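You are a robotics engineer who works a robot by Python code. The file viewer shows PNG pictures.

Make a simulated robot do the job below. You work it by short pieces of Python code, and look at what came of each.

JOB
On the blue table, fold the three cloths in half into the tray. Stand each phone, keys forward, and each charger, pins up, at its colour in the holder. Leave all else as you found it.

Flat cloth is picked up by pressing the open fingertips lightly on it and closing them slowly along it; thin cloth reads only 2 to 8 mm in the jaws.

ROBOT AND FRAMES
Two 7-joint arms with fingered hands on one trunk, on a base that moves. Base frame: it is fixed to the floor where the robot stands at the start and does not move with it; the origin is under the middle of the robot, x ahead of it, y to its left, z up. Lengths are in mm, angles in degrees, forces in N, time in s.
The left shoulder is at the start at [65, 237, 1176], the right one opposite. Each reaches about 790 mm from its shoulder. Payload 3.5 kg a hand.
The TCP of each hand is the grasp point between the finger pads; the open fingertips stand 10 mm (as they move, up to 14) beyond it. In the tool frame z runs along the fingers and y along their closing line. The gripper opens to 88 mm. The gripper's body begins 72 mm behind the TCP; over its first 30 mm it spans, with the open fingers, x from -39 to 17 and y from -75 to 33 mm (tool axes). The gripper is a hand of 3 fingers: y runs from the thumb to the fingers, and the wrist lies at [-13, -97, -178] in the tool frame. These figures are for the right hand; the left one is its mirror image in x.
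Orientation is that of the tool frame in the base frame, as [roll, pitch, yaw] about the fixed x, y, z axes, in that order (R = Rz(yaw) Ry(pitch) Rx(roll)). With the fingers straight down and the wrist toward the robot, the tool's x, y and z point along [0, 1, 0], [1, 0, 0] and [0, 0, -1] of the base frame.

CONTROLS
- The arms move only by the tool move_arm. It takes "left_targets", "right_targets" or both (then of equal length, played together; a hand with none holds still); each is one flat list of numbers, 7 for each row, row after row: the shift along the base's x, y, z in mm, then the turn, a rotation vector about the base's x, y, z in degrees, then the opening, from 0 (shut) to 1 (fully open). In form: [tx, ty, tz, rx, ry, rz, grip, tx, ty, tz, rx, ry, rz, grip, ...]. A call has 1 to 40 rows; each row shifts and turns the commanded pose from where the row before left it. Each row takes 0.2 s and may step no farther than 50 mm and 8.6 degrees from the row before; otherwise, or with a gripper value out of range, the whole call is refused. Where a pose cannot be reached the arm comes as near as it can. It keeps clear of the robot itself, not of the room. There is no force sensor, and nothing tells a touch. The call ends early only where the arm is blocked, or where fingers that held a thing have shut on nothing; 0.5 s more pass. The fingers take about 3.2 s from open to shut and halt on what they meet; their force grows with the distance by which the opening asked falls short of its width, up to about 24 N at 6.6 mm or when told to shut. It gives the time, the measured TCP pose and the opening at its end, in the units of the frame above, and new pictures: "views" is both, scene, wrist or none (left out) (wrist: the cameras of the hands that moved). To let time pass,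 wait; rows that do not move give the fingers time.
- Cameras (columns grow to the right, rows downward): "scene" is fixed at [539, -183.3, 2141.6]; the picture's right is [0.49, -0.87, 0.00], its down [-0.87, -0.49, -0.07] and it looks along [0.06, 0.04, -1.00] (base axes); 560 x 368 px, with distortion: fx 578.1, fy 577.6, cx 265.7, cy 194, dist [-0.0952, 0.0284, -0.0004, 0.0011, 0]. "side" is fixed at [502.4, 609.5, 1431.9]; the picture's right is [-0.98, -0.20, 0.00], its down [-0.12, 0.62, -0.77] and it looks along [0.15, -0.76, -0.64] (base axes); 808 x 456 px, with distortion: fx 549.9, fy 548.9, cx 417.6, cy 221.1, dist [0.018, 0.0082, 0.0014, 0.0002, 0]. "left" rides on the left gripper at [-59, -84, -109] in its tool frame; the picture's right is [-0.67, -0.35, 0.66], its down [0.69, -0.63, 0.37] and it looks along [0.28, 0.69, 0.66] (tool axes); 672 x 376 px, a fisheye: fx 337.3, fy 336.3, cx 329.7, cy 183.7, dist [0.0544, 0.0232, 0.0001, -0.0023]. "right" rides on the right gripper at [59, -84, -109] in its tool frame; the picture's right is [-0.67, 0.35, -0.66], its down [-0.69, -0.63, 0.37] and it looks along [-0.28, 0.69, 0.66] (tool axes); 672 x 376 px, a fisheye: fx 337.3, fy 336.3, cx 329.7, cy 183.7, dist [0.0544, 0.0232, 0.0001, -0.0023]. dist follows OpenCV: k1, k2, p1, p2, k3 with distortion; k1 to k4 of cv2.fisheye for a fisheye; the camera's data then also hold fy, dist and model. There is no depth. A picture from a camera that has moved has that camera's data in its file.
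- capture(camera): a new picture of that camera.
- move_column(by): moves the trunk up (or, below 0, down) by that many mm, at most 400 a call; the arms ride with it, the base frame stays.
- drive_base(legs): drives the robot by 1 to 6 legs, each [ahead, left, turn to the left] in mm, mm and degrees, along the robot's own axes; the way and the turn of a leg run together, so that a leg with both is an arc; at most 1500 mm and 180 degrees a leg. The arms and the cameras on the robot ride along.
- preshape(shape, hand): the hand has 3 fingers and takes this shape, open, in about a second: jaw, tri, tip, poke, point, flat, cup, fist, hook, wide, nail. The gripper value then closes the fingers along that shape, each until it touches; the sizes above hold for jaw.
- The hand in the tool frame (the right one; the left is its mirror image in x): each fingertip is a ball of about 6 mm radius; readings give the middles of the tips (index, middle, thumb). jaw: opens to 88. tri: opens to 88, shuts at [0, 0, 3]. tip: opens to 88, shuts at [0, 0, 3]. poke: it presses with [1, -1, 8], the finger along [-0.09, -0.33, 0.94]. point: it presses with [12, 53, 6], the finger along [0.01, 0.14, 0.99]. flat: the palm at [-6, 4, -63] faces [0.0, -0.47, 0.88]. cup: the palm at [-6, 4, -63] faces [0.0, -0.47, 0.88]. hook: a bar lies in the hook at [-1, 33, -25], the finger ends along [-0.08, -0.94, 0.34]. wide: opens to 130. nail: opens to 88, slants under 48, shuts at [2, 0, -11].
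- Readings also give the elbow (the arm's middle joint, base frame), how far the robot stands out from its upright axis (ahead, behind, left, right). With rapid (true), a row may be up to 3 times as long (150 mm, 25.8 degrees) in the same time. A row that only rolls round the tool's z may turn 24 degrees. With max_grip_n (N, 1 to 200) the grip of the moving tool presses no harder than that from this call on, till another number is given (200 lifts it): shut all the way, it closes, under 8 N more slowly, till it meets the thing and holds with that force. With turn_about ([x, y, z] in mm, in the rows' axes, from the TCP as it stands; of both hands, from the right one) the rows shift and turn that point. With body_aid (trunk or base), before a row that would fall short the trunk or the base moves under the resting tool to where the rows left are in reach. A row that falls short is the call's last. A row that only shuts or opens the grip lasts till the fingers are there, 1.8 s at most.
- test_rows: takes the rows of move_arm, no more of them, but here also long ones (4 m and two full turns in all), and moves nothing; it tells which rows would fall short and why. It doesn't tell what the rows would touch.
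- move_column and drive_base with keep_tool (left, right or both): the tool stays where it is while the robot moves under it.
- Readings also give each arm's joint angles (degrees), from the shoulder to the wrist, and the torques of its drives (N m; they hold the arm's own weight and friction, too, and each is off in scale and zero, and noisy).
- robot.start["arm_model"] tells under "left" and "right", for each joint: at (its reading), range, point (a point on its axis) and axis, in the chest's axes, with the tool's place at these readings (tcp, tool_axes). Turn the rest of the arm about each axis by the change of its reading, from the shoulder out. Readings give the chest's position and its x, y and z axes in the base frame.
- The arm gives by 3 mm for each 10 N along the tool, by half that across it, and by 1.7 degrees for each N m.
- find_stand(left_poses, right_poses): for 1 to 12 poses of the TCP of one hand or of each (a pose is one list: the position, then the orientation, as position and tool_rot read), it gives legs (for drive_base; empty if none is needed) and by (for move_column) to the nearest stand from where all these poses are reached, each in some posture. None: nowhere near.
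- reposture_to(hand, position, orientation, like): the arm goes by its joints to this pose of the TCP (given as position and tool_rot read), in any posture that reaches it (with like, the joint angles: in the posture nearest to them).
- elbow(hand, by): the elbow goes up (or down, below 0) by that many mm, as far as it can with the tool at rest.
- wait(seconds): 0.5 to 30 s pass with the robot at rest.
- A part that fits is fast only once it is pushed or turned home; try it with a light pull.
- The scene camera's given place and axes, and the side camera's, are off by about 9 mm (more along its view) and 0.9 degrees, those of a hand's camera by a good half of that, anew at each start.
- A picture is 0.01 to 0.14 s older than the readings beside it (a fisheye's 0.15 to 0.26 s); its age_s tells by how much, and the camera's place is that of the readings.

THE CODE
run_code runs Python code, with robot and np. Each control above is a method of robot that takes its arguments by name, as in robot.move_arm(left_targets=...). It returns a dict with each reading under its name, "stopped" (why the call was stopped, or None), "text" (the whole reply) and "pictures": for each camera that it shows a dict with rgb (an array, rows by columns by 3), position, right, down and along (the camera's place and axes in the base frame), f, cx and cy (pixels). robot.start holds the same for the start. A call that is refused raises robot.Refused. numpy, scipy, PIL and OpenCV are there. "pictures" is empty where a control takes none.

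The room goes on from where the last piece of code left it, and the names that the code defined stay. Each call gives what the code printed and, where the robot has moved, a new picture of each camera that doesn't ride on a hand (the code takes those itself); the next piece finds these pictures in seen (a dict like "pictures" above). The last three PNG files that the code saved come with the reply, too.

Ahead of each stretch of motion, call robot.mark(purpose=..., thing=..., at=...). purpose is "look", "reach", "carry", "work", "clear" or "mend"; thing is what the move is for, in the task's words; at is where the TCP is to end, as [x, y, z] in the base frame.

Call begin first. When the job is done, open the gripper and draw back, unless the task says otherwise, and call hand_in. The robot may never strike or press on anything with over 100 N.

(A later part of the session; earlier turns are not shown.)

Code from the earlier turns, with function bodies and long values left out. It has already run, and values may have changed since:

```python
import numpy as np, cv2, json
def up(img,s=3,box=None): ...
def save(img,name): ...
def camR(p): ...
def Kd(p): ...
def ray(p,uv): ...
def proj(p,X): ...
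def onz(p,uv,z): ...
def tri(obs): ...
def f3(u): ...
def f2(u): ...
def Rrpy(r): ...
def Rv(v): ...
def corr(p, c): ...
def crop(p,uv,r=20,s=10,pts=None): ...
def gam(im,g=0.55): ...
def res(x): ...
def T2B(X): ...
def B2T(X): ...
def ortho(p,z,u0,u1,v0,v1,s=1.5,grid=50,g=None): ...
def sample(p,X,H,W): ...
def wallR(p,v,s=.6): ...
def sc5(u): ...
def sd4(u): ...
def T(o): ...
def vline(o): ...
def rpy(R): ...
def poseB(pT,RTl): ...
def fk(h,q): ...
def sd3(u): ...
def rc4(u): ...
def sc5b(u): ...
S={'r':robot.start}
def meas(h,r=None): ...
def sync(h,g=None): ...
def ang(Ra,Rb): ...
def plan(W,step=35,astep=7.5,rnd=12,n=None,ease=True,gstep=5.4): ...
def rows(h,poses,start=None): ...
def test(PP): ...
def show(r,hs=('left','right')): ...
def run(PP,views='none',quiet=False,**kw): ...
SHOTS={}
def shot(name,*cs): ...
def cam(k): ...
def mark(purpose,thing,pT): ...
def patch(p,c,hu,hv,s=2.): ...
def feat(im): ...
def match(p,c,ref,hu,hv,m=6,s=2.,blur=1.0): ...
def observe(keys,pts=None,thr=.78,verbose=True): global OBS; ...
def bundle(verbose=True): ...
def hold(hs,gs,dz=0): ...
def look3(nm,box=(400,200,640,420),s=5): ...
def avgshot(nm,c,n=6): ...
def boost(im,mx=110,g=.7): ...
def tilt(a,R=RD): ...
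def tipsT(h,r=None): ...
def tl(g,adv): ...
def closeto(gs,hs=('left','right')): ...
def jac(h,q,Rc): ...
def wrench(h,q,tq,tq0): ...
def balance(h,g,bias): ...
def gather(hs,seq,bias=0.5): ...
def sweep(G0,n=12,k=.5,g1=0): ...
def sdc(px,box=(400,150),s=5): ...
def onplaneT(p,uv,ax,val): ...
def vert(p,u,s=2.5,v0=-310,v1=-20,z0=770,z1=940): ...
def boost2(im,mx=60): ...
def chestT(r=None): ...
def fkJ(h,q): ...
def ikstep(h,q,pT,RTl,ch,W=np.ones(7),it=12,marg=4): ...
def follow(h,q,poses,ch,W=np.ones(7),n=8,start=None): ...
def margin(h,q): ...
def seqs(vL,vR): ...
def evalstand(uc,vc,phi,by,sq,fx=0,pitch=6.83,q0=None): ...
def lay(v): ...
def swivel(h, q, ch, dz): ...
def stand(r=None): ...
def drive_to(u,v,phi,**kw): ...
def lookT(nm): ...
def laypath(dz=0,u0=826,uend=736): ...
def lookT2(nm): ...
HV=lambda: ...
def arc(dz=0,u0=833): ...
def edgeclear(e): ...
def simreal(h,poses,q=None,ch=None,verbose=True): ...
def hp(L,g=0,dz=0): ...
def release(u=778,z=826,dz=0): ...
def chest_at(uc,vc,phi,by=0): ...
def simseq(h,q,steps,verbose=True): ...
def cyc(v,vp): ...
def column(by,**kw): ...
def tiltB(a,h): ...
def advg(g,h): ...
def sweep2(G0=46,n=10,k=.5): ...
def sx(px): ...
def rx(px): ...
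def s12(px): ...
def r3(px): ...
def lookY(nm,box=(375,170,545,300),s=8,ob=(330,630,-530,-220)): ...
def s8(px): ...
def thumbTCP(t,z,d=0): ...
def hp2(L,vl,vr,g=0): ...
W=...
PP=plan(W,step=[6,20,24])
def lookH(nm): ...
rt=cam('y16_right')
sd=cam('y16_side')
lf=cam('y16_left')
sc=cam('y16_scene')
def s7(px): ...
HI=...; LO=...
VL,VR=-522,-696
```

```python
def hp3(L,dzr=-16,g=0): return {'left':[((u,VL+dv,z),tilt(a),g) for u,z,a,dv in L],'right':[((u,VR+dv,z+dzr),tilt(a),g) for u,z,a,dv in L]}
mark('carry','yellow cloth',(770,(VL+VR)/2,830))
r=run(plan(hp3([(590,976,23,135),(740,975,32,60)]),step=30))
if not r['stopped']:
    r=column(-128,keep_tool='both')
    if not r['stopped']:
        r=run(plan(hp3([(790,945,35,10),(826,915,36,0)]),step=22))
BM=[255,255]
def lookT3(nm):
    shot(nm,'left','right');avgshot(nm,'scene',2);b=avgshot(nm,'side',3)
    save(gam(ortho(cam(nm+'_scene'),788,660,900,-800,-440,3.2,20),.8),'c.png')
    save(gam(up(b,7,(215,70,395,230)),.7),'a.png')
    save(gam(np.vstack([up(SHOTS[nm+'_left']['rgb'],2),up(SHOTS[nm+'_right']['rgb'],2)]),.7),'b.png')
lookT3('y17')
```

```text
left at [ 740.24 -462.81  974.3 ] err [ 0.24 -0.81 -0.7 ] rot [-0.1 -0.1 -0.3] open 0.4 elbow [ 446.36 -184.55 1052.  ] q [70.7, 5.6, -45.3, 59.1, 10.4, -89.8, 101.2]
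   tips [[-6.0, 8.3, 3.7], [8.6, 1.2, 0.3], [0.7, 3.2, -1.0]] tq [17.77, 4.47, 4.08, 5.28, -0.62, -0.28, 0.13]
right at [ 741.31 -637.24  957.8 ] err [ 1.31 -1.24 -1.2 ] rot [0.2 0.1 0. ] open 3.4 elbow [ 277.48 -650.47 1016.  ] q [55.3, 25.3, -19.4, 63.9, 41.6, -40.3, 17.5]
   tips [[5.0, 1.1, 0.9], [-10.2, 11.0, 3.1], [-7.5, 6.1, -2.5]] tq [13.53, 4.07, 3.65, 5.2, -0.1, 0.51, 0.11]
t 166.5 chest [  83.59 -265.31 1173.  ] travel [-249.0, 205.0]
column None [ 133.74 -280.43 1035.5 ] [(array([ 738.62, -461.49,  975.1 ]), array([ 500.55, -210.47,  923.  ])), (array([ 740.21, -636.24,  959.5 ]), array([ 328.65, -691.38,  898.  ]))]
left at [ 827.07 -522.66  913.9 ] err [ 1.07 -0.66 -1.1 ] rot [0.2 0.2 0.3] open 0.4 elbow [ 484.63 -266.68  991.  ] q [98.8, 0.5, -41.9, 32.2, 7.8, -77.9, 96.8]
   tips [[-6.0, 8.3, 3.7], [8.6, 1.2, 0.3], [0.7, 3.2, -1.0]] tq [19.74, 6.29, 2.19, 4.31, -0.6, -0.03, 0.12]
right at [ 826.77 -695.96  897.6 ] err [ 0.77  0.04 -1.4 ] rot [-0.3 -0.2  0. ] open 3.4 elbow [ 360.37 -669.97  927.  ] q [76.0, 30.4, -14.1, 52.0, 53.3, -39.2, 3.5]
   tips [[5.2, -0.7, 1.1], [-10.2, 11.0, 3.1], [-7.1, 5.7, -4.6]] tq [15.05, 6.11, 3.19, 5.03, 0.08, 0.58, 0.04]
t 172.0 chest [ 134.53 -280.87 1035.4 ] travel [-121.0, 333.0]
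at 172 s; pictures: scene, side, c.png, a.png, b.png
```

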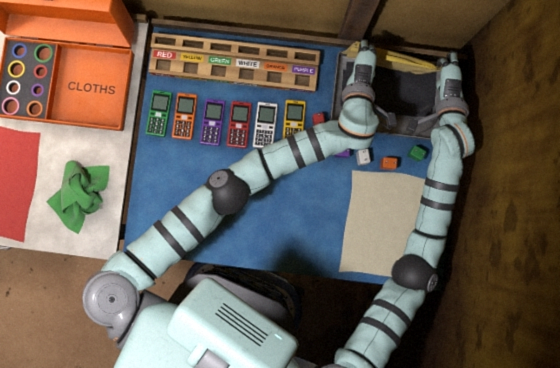

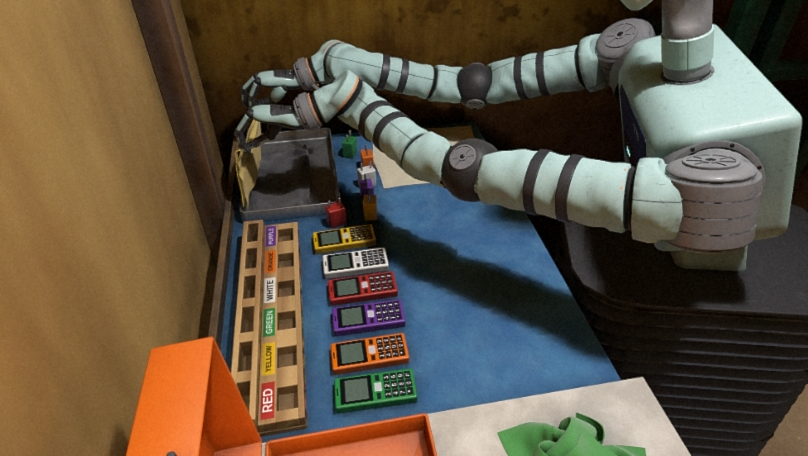

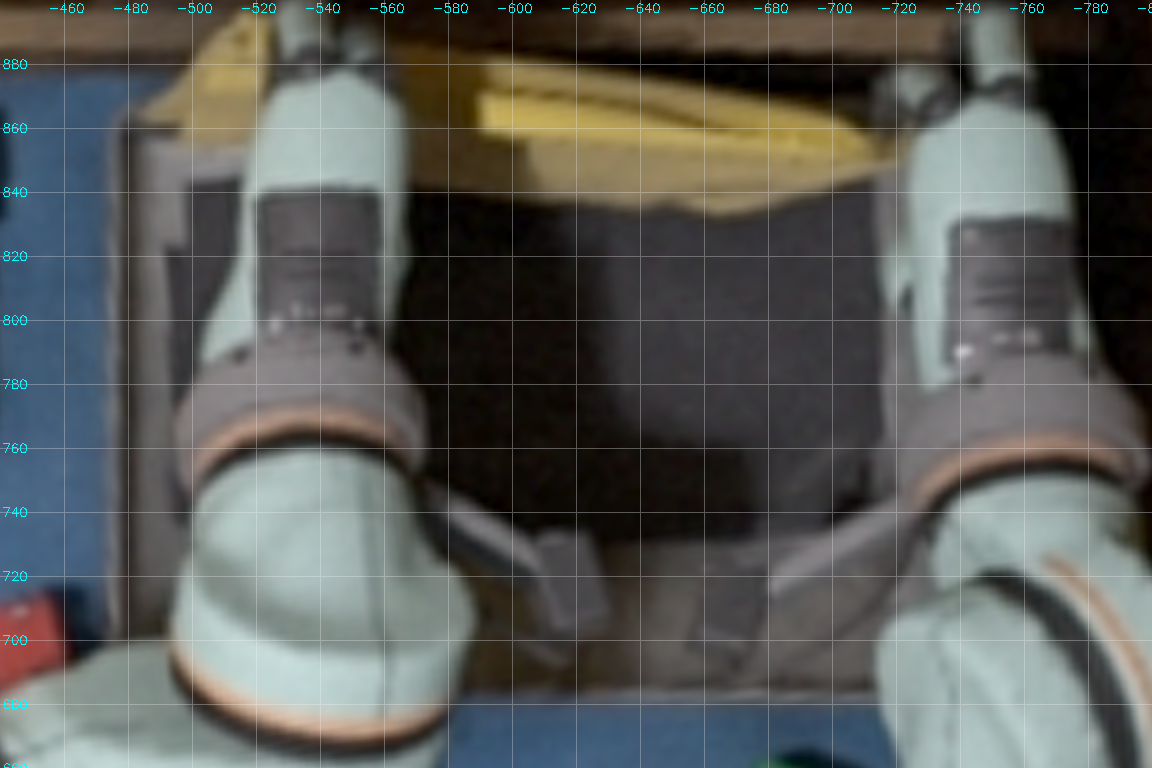

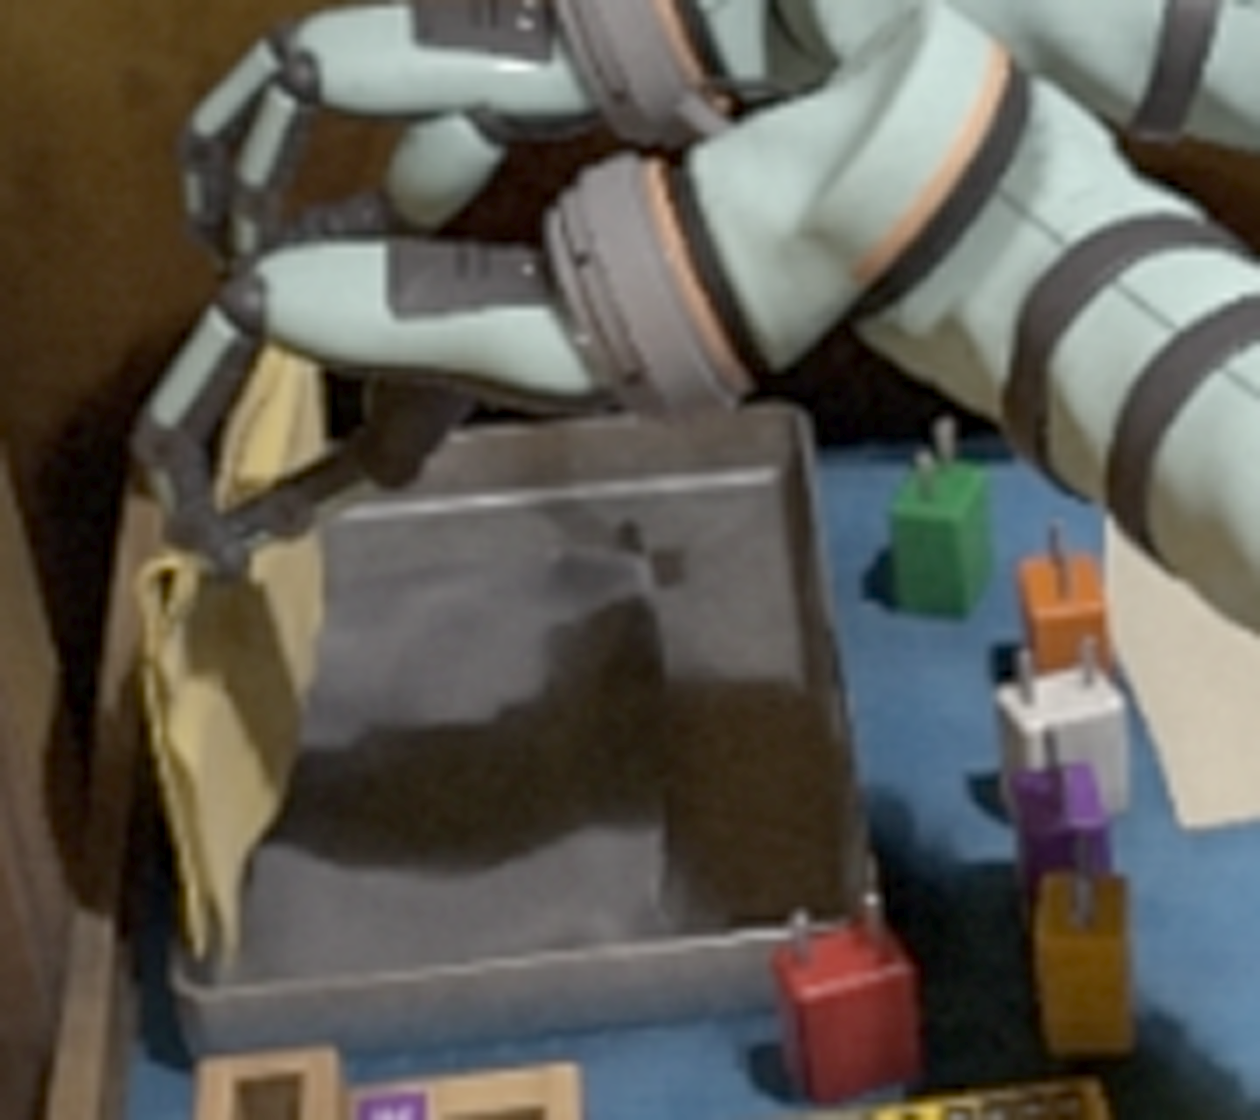

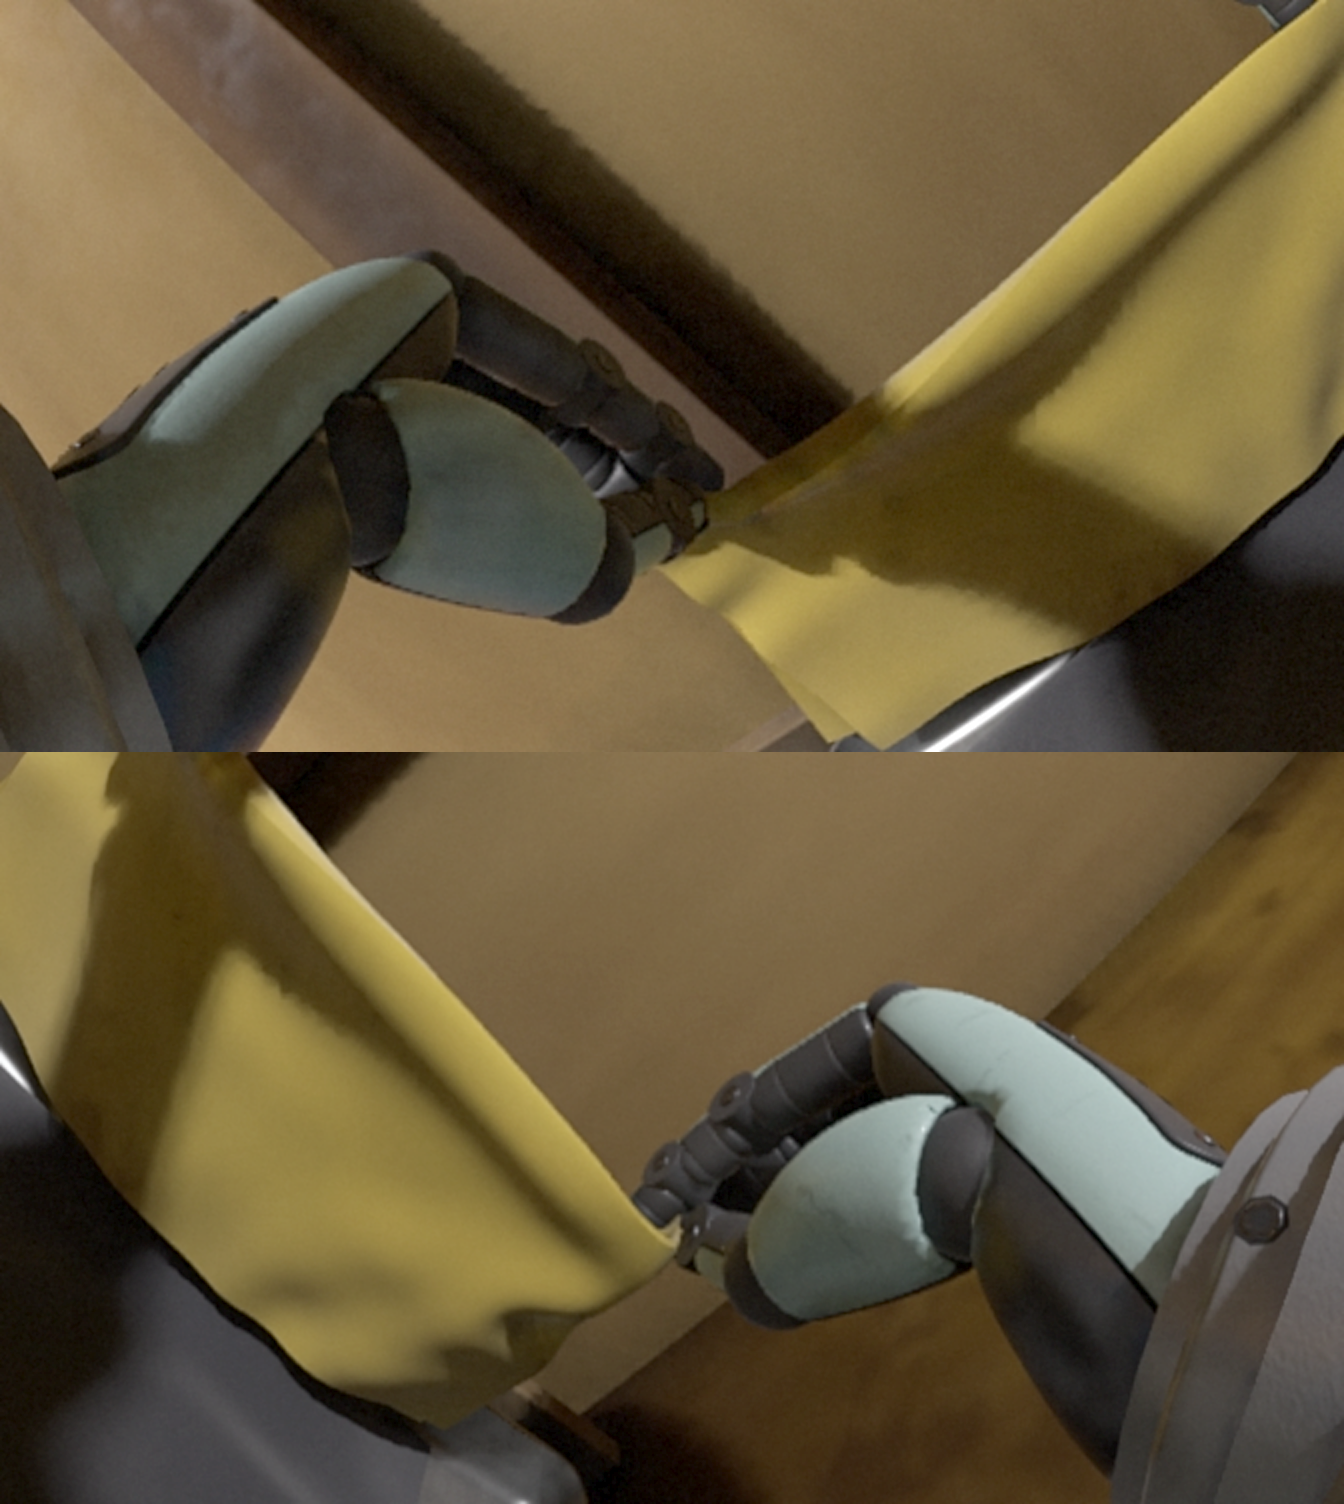

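```python
W={'left':[((u,VL-2,z),tilt(a),0) for u,z,a in [(820,900,34),(792,868,28),(764,836,21),(744,816,17)]],
   'right':[((u,VR-2,z),tilt(a),0) for u,z,a in [(822,885,34),(795,854,27),(768,824,19),(750,808,14)]]}
for h in W: simreal(h,W[h])
PP=plan(W,step=12);print(len(PP['left']))
r=run(PP)
lookT3('y18')
```

```text
l [ 820 -524  900] e 0 d 581 m 23 el [ 485. -270.  985.] edge 204 q [ 98.  -0. -42.  32.   8. -77.  97.]
   l [ 792 -524  868] e 0 d 571 m 22 el [ 483. -261.  957.] edge 176 q [ 92.  -1. -37.  40.  10. -85.  95.]
   l [ 764 -524  836] e 0 d 565 m 20 el [ 475. -259.  935.] edge 154 q [ 87.  -3. -32.  45.  12. -90.  94.]
   l [ 744 -524  816] e 0 d 560 m 19 el [ 468. -259.  920.] edge 139 q [ 84.  -4. -30.  48.  13. -94.  94.]
   r [ 822 -698  885] e 0 d 556 m 48 el [ 362. -671.  926.] edge 145 q [ 76.  30. -15.  50.  55. -40.   3.]
   r [ 795 -698  854] e 0 d 544 m 55 el [ 348. -681.  910.] edge 129 q [ 72.  32. -15.  57.  55. -49.  10.]
   r [ 768 -698  824] e 0 d 537 m 56 el [ 338. -688.  901.] edge 120 q [ 69.  33. -16.  60.  57. -59.  15.]
   r [ 750 -698  808] e 0 d 533 m 57 el [ 332. -692.  898.] edge 117 q [ 68.  34. -17.  62.  60. -65.  18.]
13
left at [ 744.64 -524.6   815.5 ] err [ 0.64 -0.6  -0.5 ] rot [0.2 0.3 0.2] open 0.4 elbow [ 474.26 -252.59  925.  ] q [85.9, -1.9, -34.9, 48.8, 19.8, -96.4, 96.8]
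   tips [[-6.0, 8.3, 3.7], [8.6, 1.2, 0.3], [0.7, 3.2, -1.0]] tq [18.29, 4.13, 2.33, 5.53, -0.49, -0.09, 0.08]
right at [ 750.69 -698.5   807.4 ] err [ 0.69 -0.5  -0.6 ] rot [-0.1  0.2  0.2] open 1.2 elbow [ 330.34 -689.92  896.  ] q [68.1, 33.7, -15.7, 63.3, 59.3, -66.4, 18.0]
   tips [[4.1, -8.5, -4.1], [-8.9, 12.3, 3.9], [-4.7, 8.3, -4.1]] tq [14.02, 5.97, 3.52, 4.57, 0.12, 0.49, 0.05]
t 175.9 chest [ 134.95 -281.16 1033.7 ] travel [-121.0, 333.0]
at 176 s; pictures: scene, side, c.png, a.png, b.png
```

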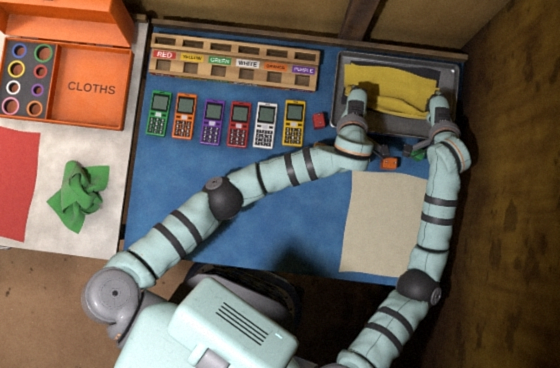

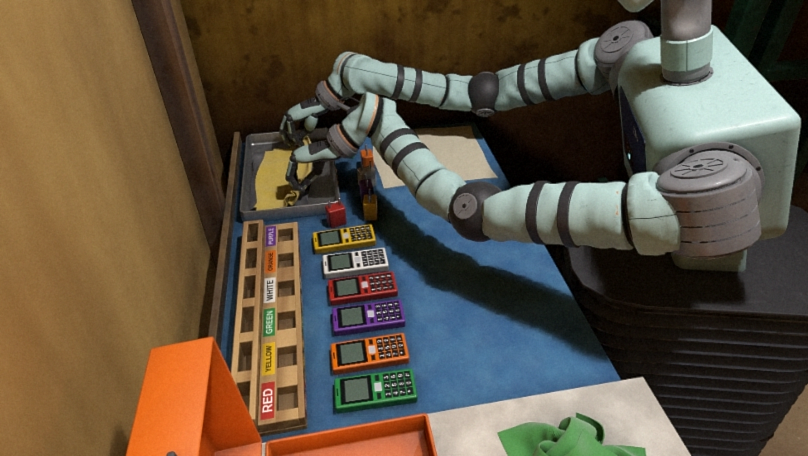

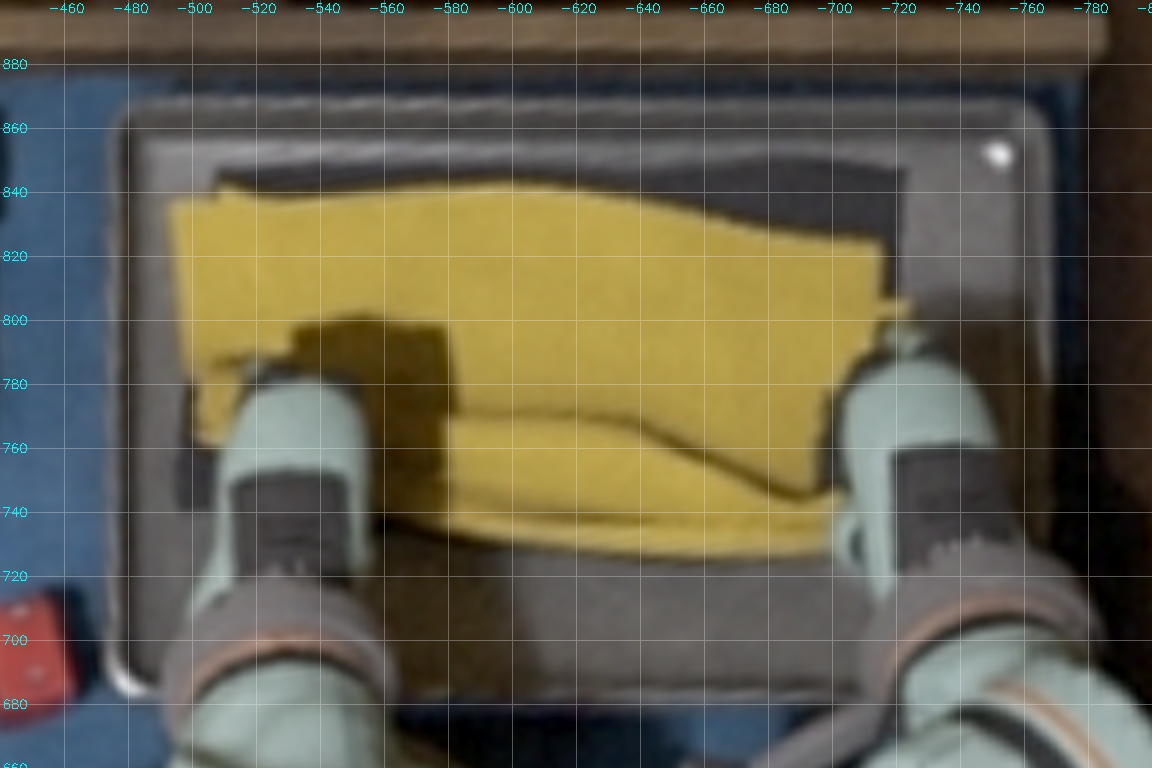

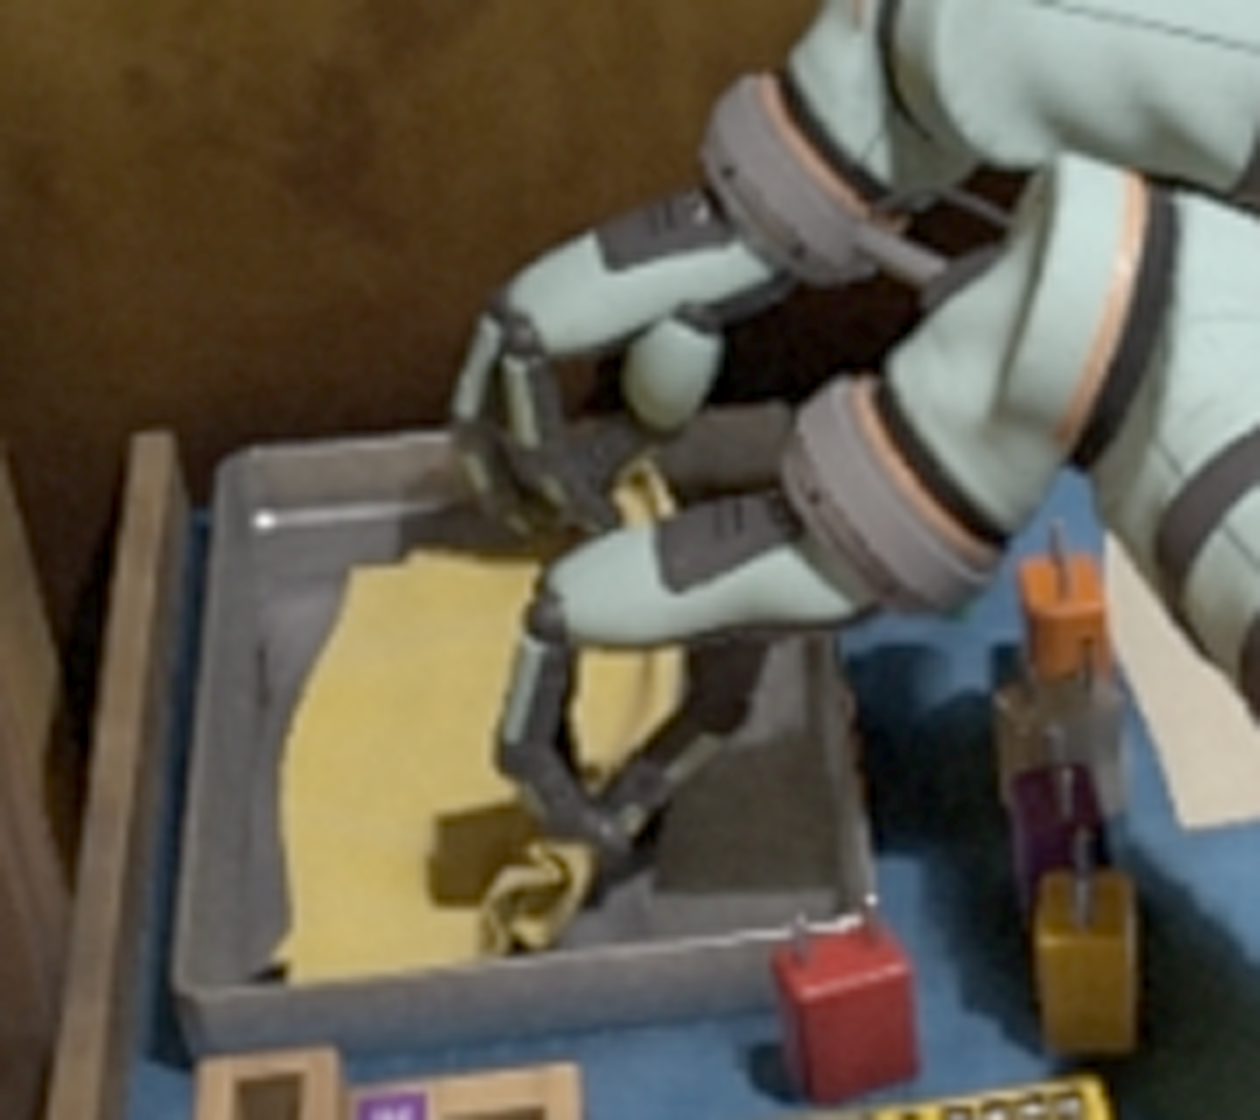

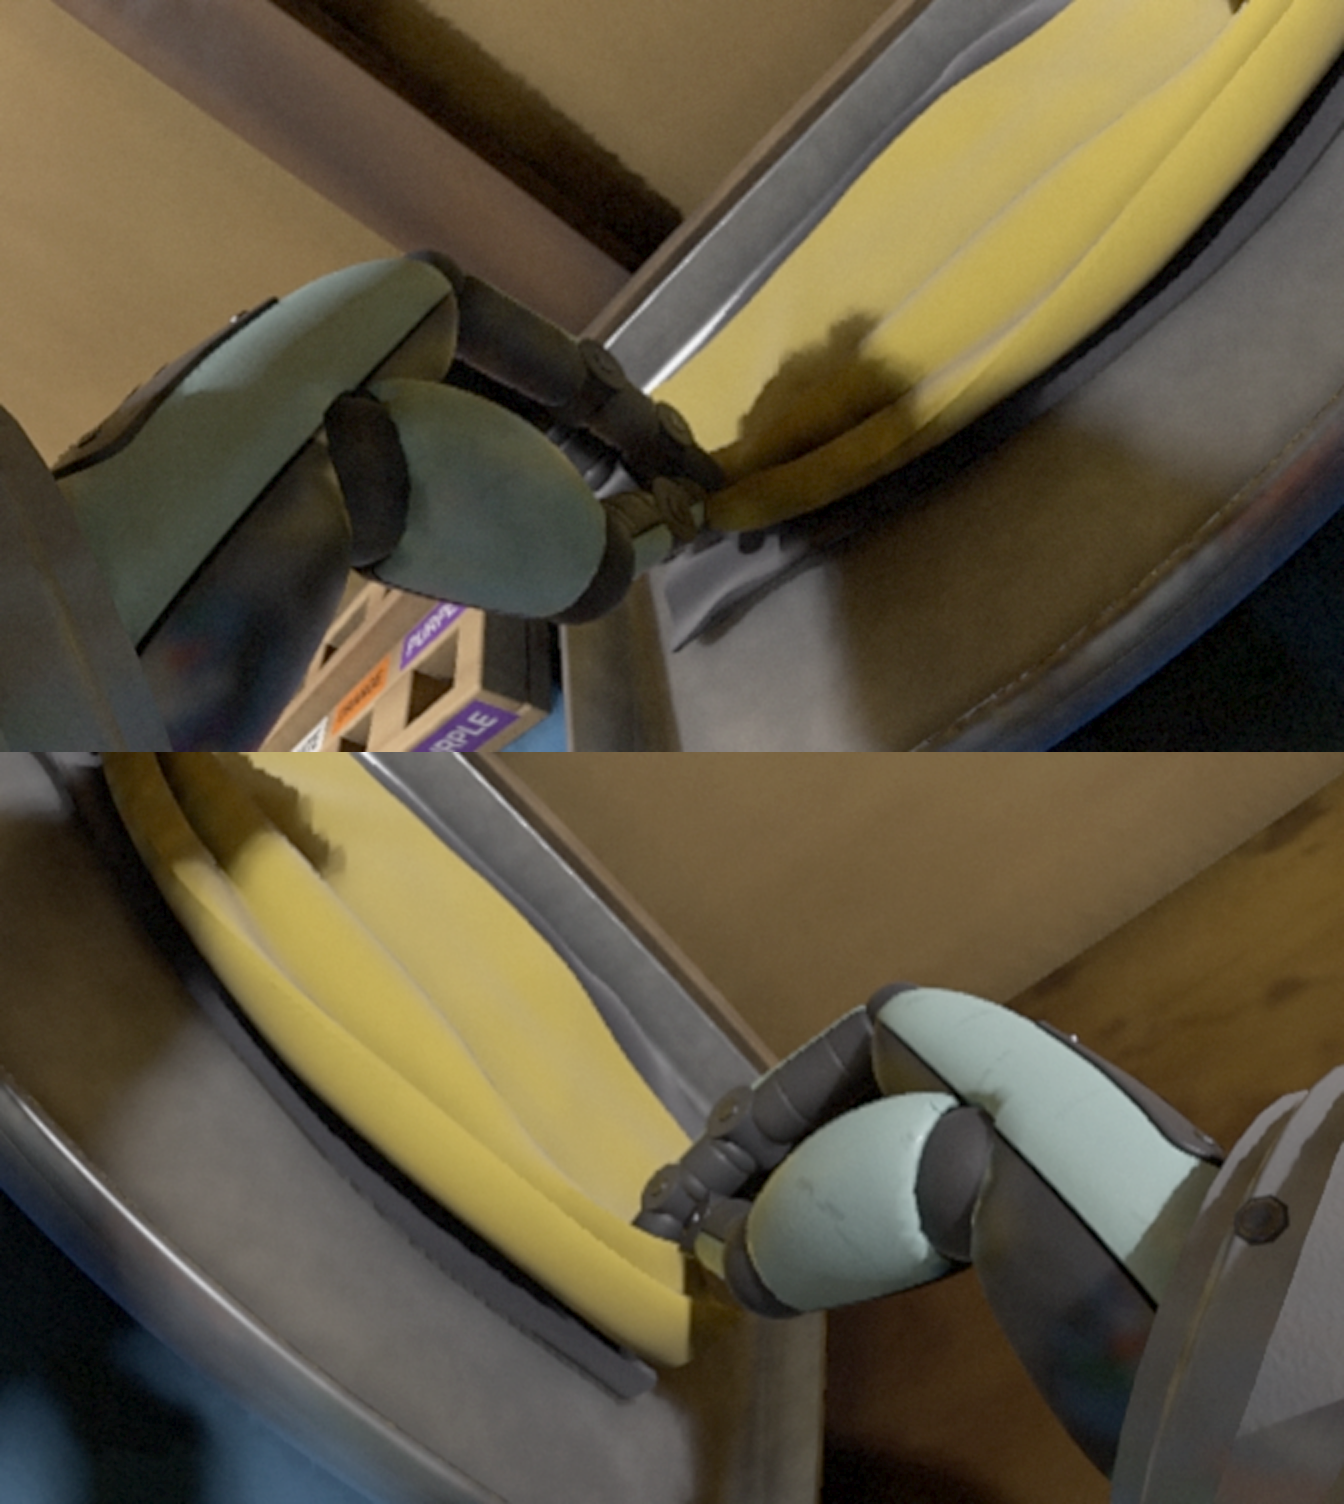

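```python
mark('clear','yellow cloth',(712,(VL+VR)/2,870))
Lf=[(740,813,16,0),(735,811,15,0),(730,809,14,0),(726,808,13,0),(724,808,13,6),(722,808,12,12),(720,808,12,18),(717,810,12,22),(714,816,12,24),(712,830,12,24),(710,850,12,24),(709,866,12,24)]
Rt=[(752,808,13,6),(754,807,12,12),(754,804,10,16),(750,802,9,16),(742,801,8,16),(734,801,8,16),(726,801,8,16),(720,804,8,18),(716,812,9,22),(713,828,10,24),(710,848,11,24),(709,864,12,24)]
PP={'left':[((u,VL-2,z),tilt(a),g) for u,z,a,g in Lf],'right':[((u,VR-0,z),tilt(a),g) for u,z,a,g in Rt]}
r=run(PP)
lookT3('y19')
```

```text
left at [ 709.94 -525.15  866.4 ] err [ 0.94 -1.15  0.4 ] rot [-0.  -0.   0.2] open 23.2 elbow [ 479.65 -252.67  937.  ] q [88.0, -1.2, -32.1, 58.7, 32.9, -113.7, 100.9]
   tips [[-5.1, 18.1, 2.4], [9.0, 17.6, 3.4], [0.4, -19.4, 2.1]] tq [18.75, 4.73, 2.63, 4.87, -0.44, -0.05, 0.1]
right at [ 709.37 -695.96  862.9 ] err [ 0.37  0.04 -1.1 ] rot [-0.4  0.1  0.2] open 22.6 elbow [ 312.31 -714.9   902.  ] q [66.2, 39.2, -13.3, 78.5, 65.9, -82.7, 29.7]
   tips [[5.2, 18.5, 4.0], [-9.2, 18.5, 3.8], [0.2, -18.4, 1.9]] tq [13.68, 6.32, 4.12, 3.45, 0.04, 0.5, 0.03]
t 179.0 chest [ 134.73 -281.17 1033.9 ] travel [-121.0, 333.0]
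at 179 s; pictures: scene, side, c.png, a.png, b.png
```

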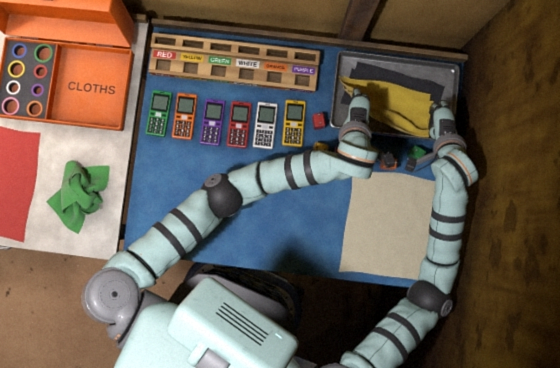

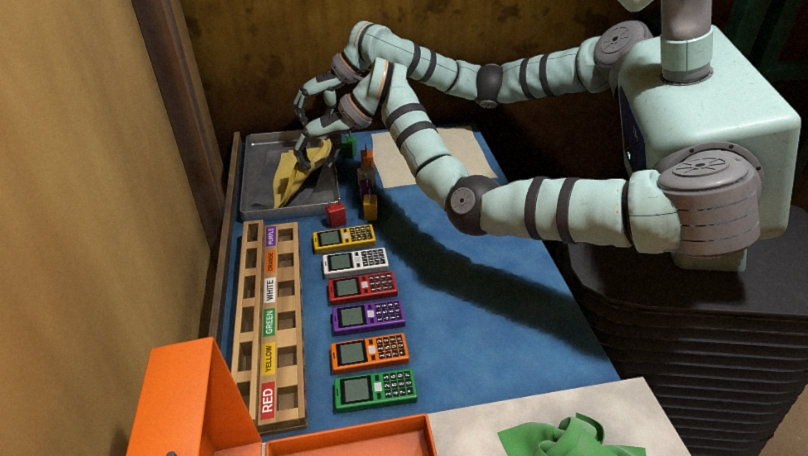

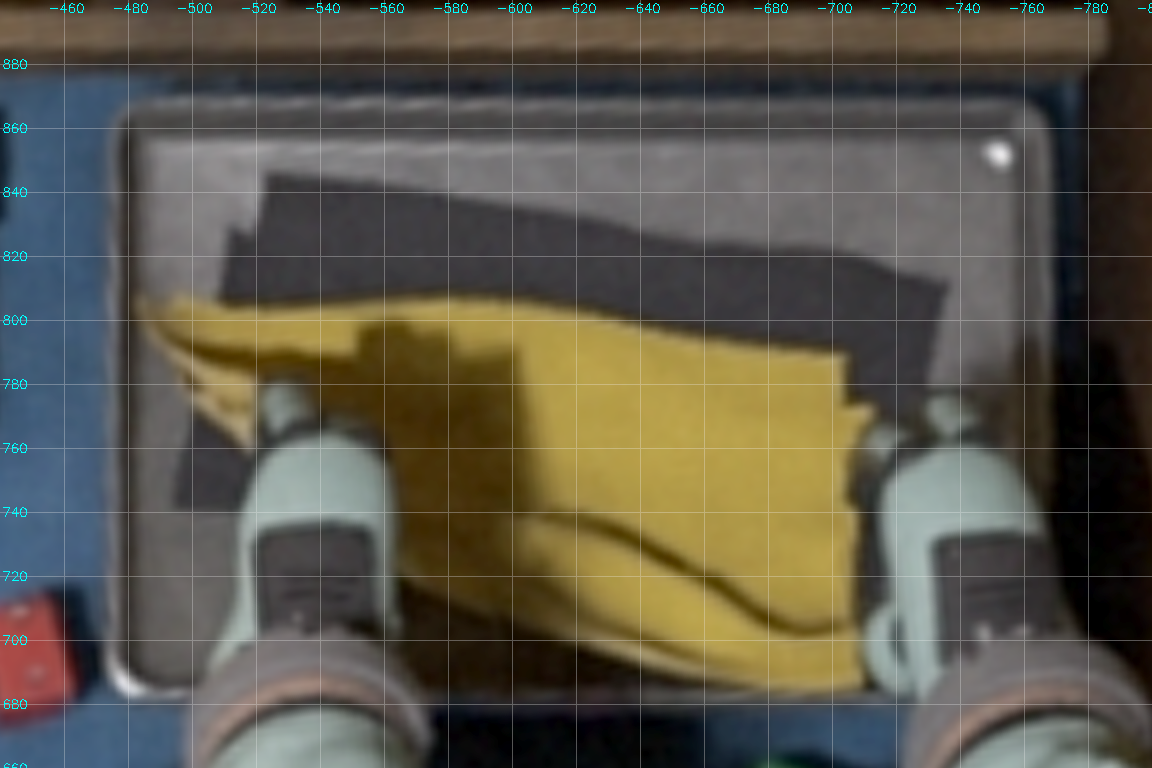

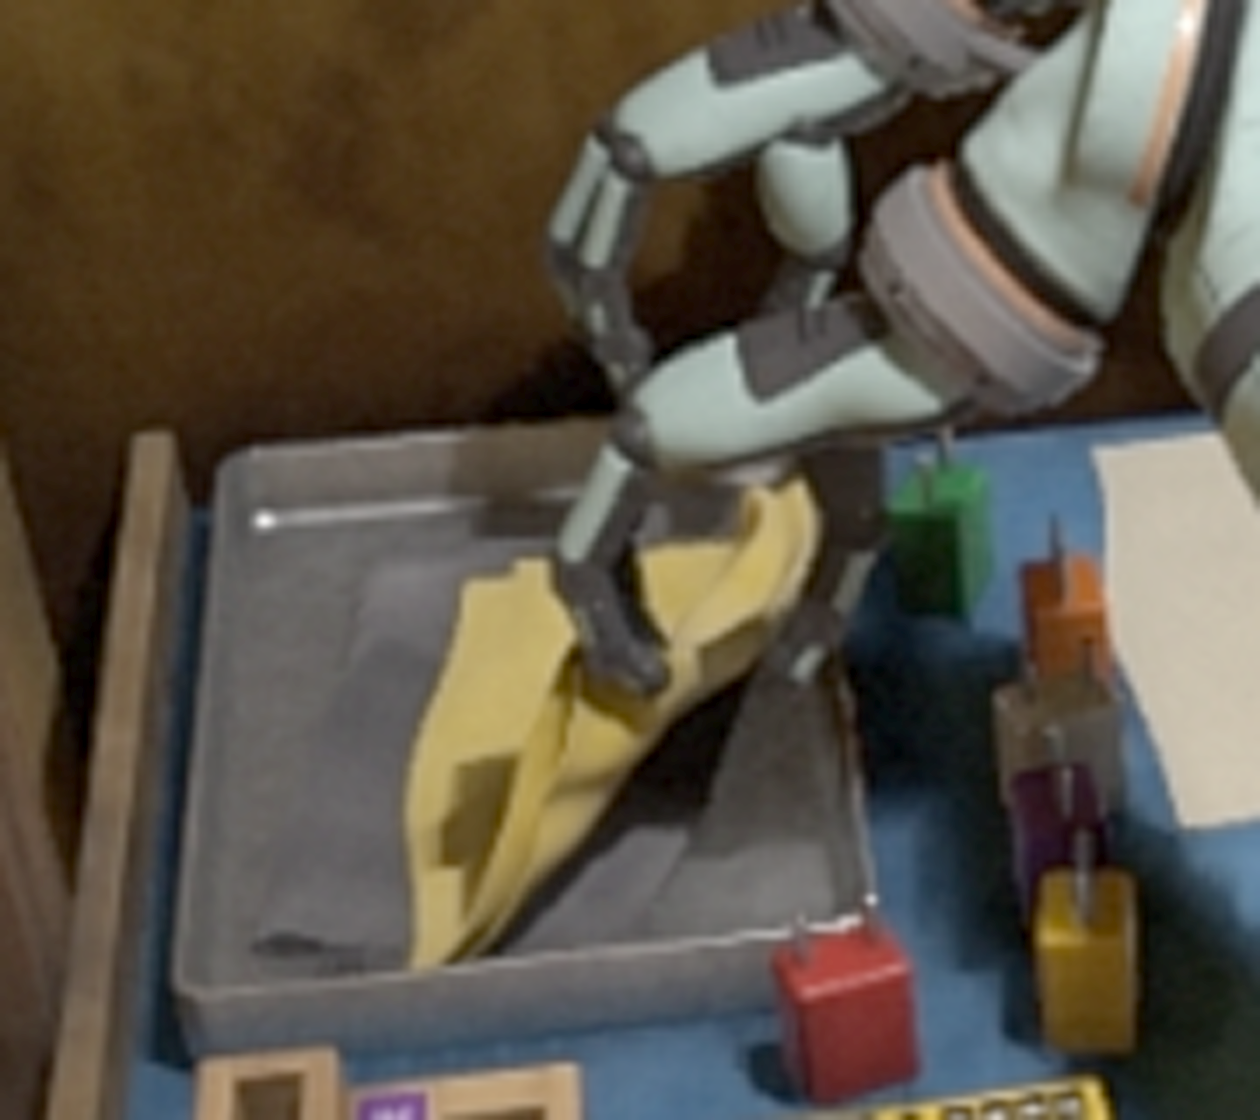

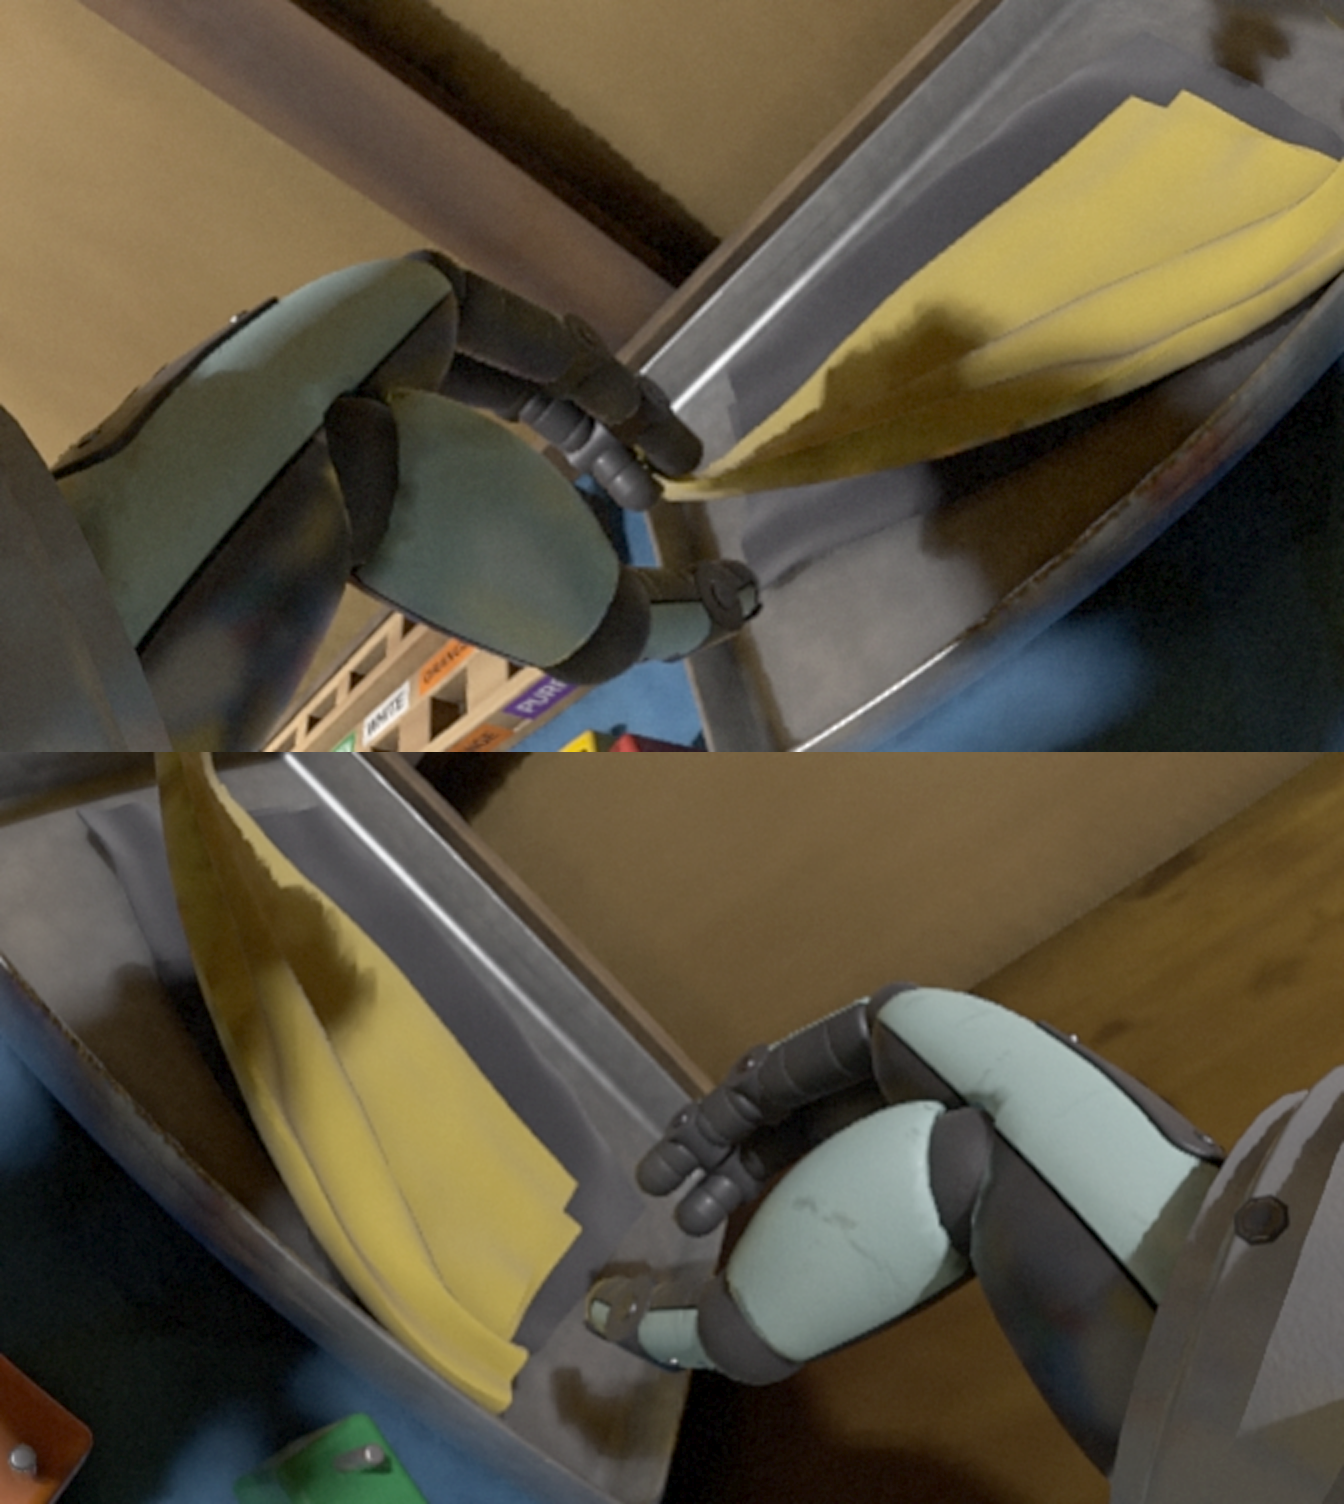

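```python
avgshot('y19','left',4);avgshot('y19','side',6)
save(gam(up(SHOTS['y19_left']['rgb'],10,(270,180,390,290)),.55),'a.png')
save(gam(up(SHOTS['y19_side']['rgb'],14,(265,130,345,215)),.6),'b.png')
print(tipsT('left'))
```

```text
[[ 728.16 -530.18  867.82]
 [ 727.83 -516.08  866.73]
 [ 691.39 -524.81  860.31]]
at 179 s; pictures: a.png, b.png
```

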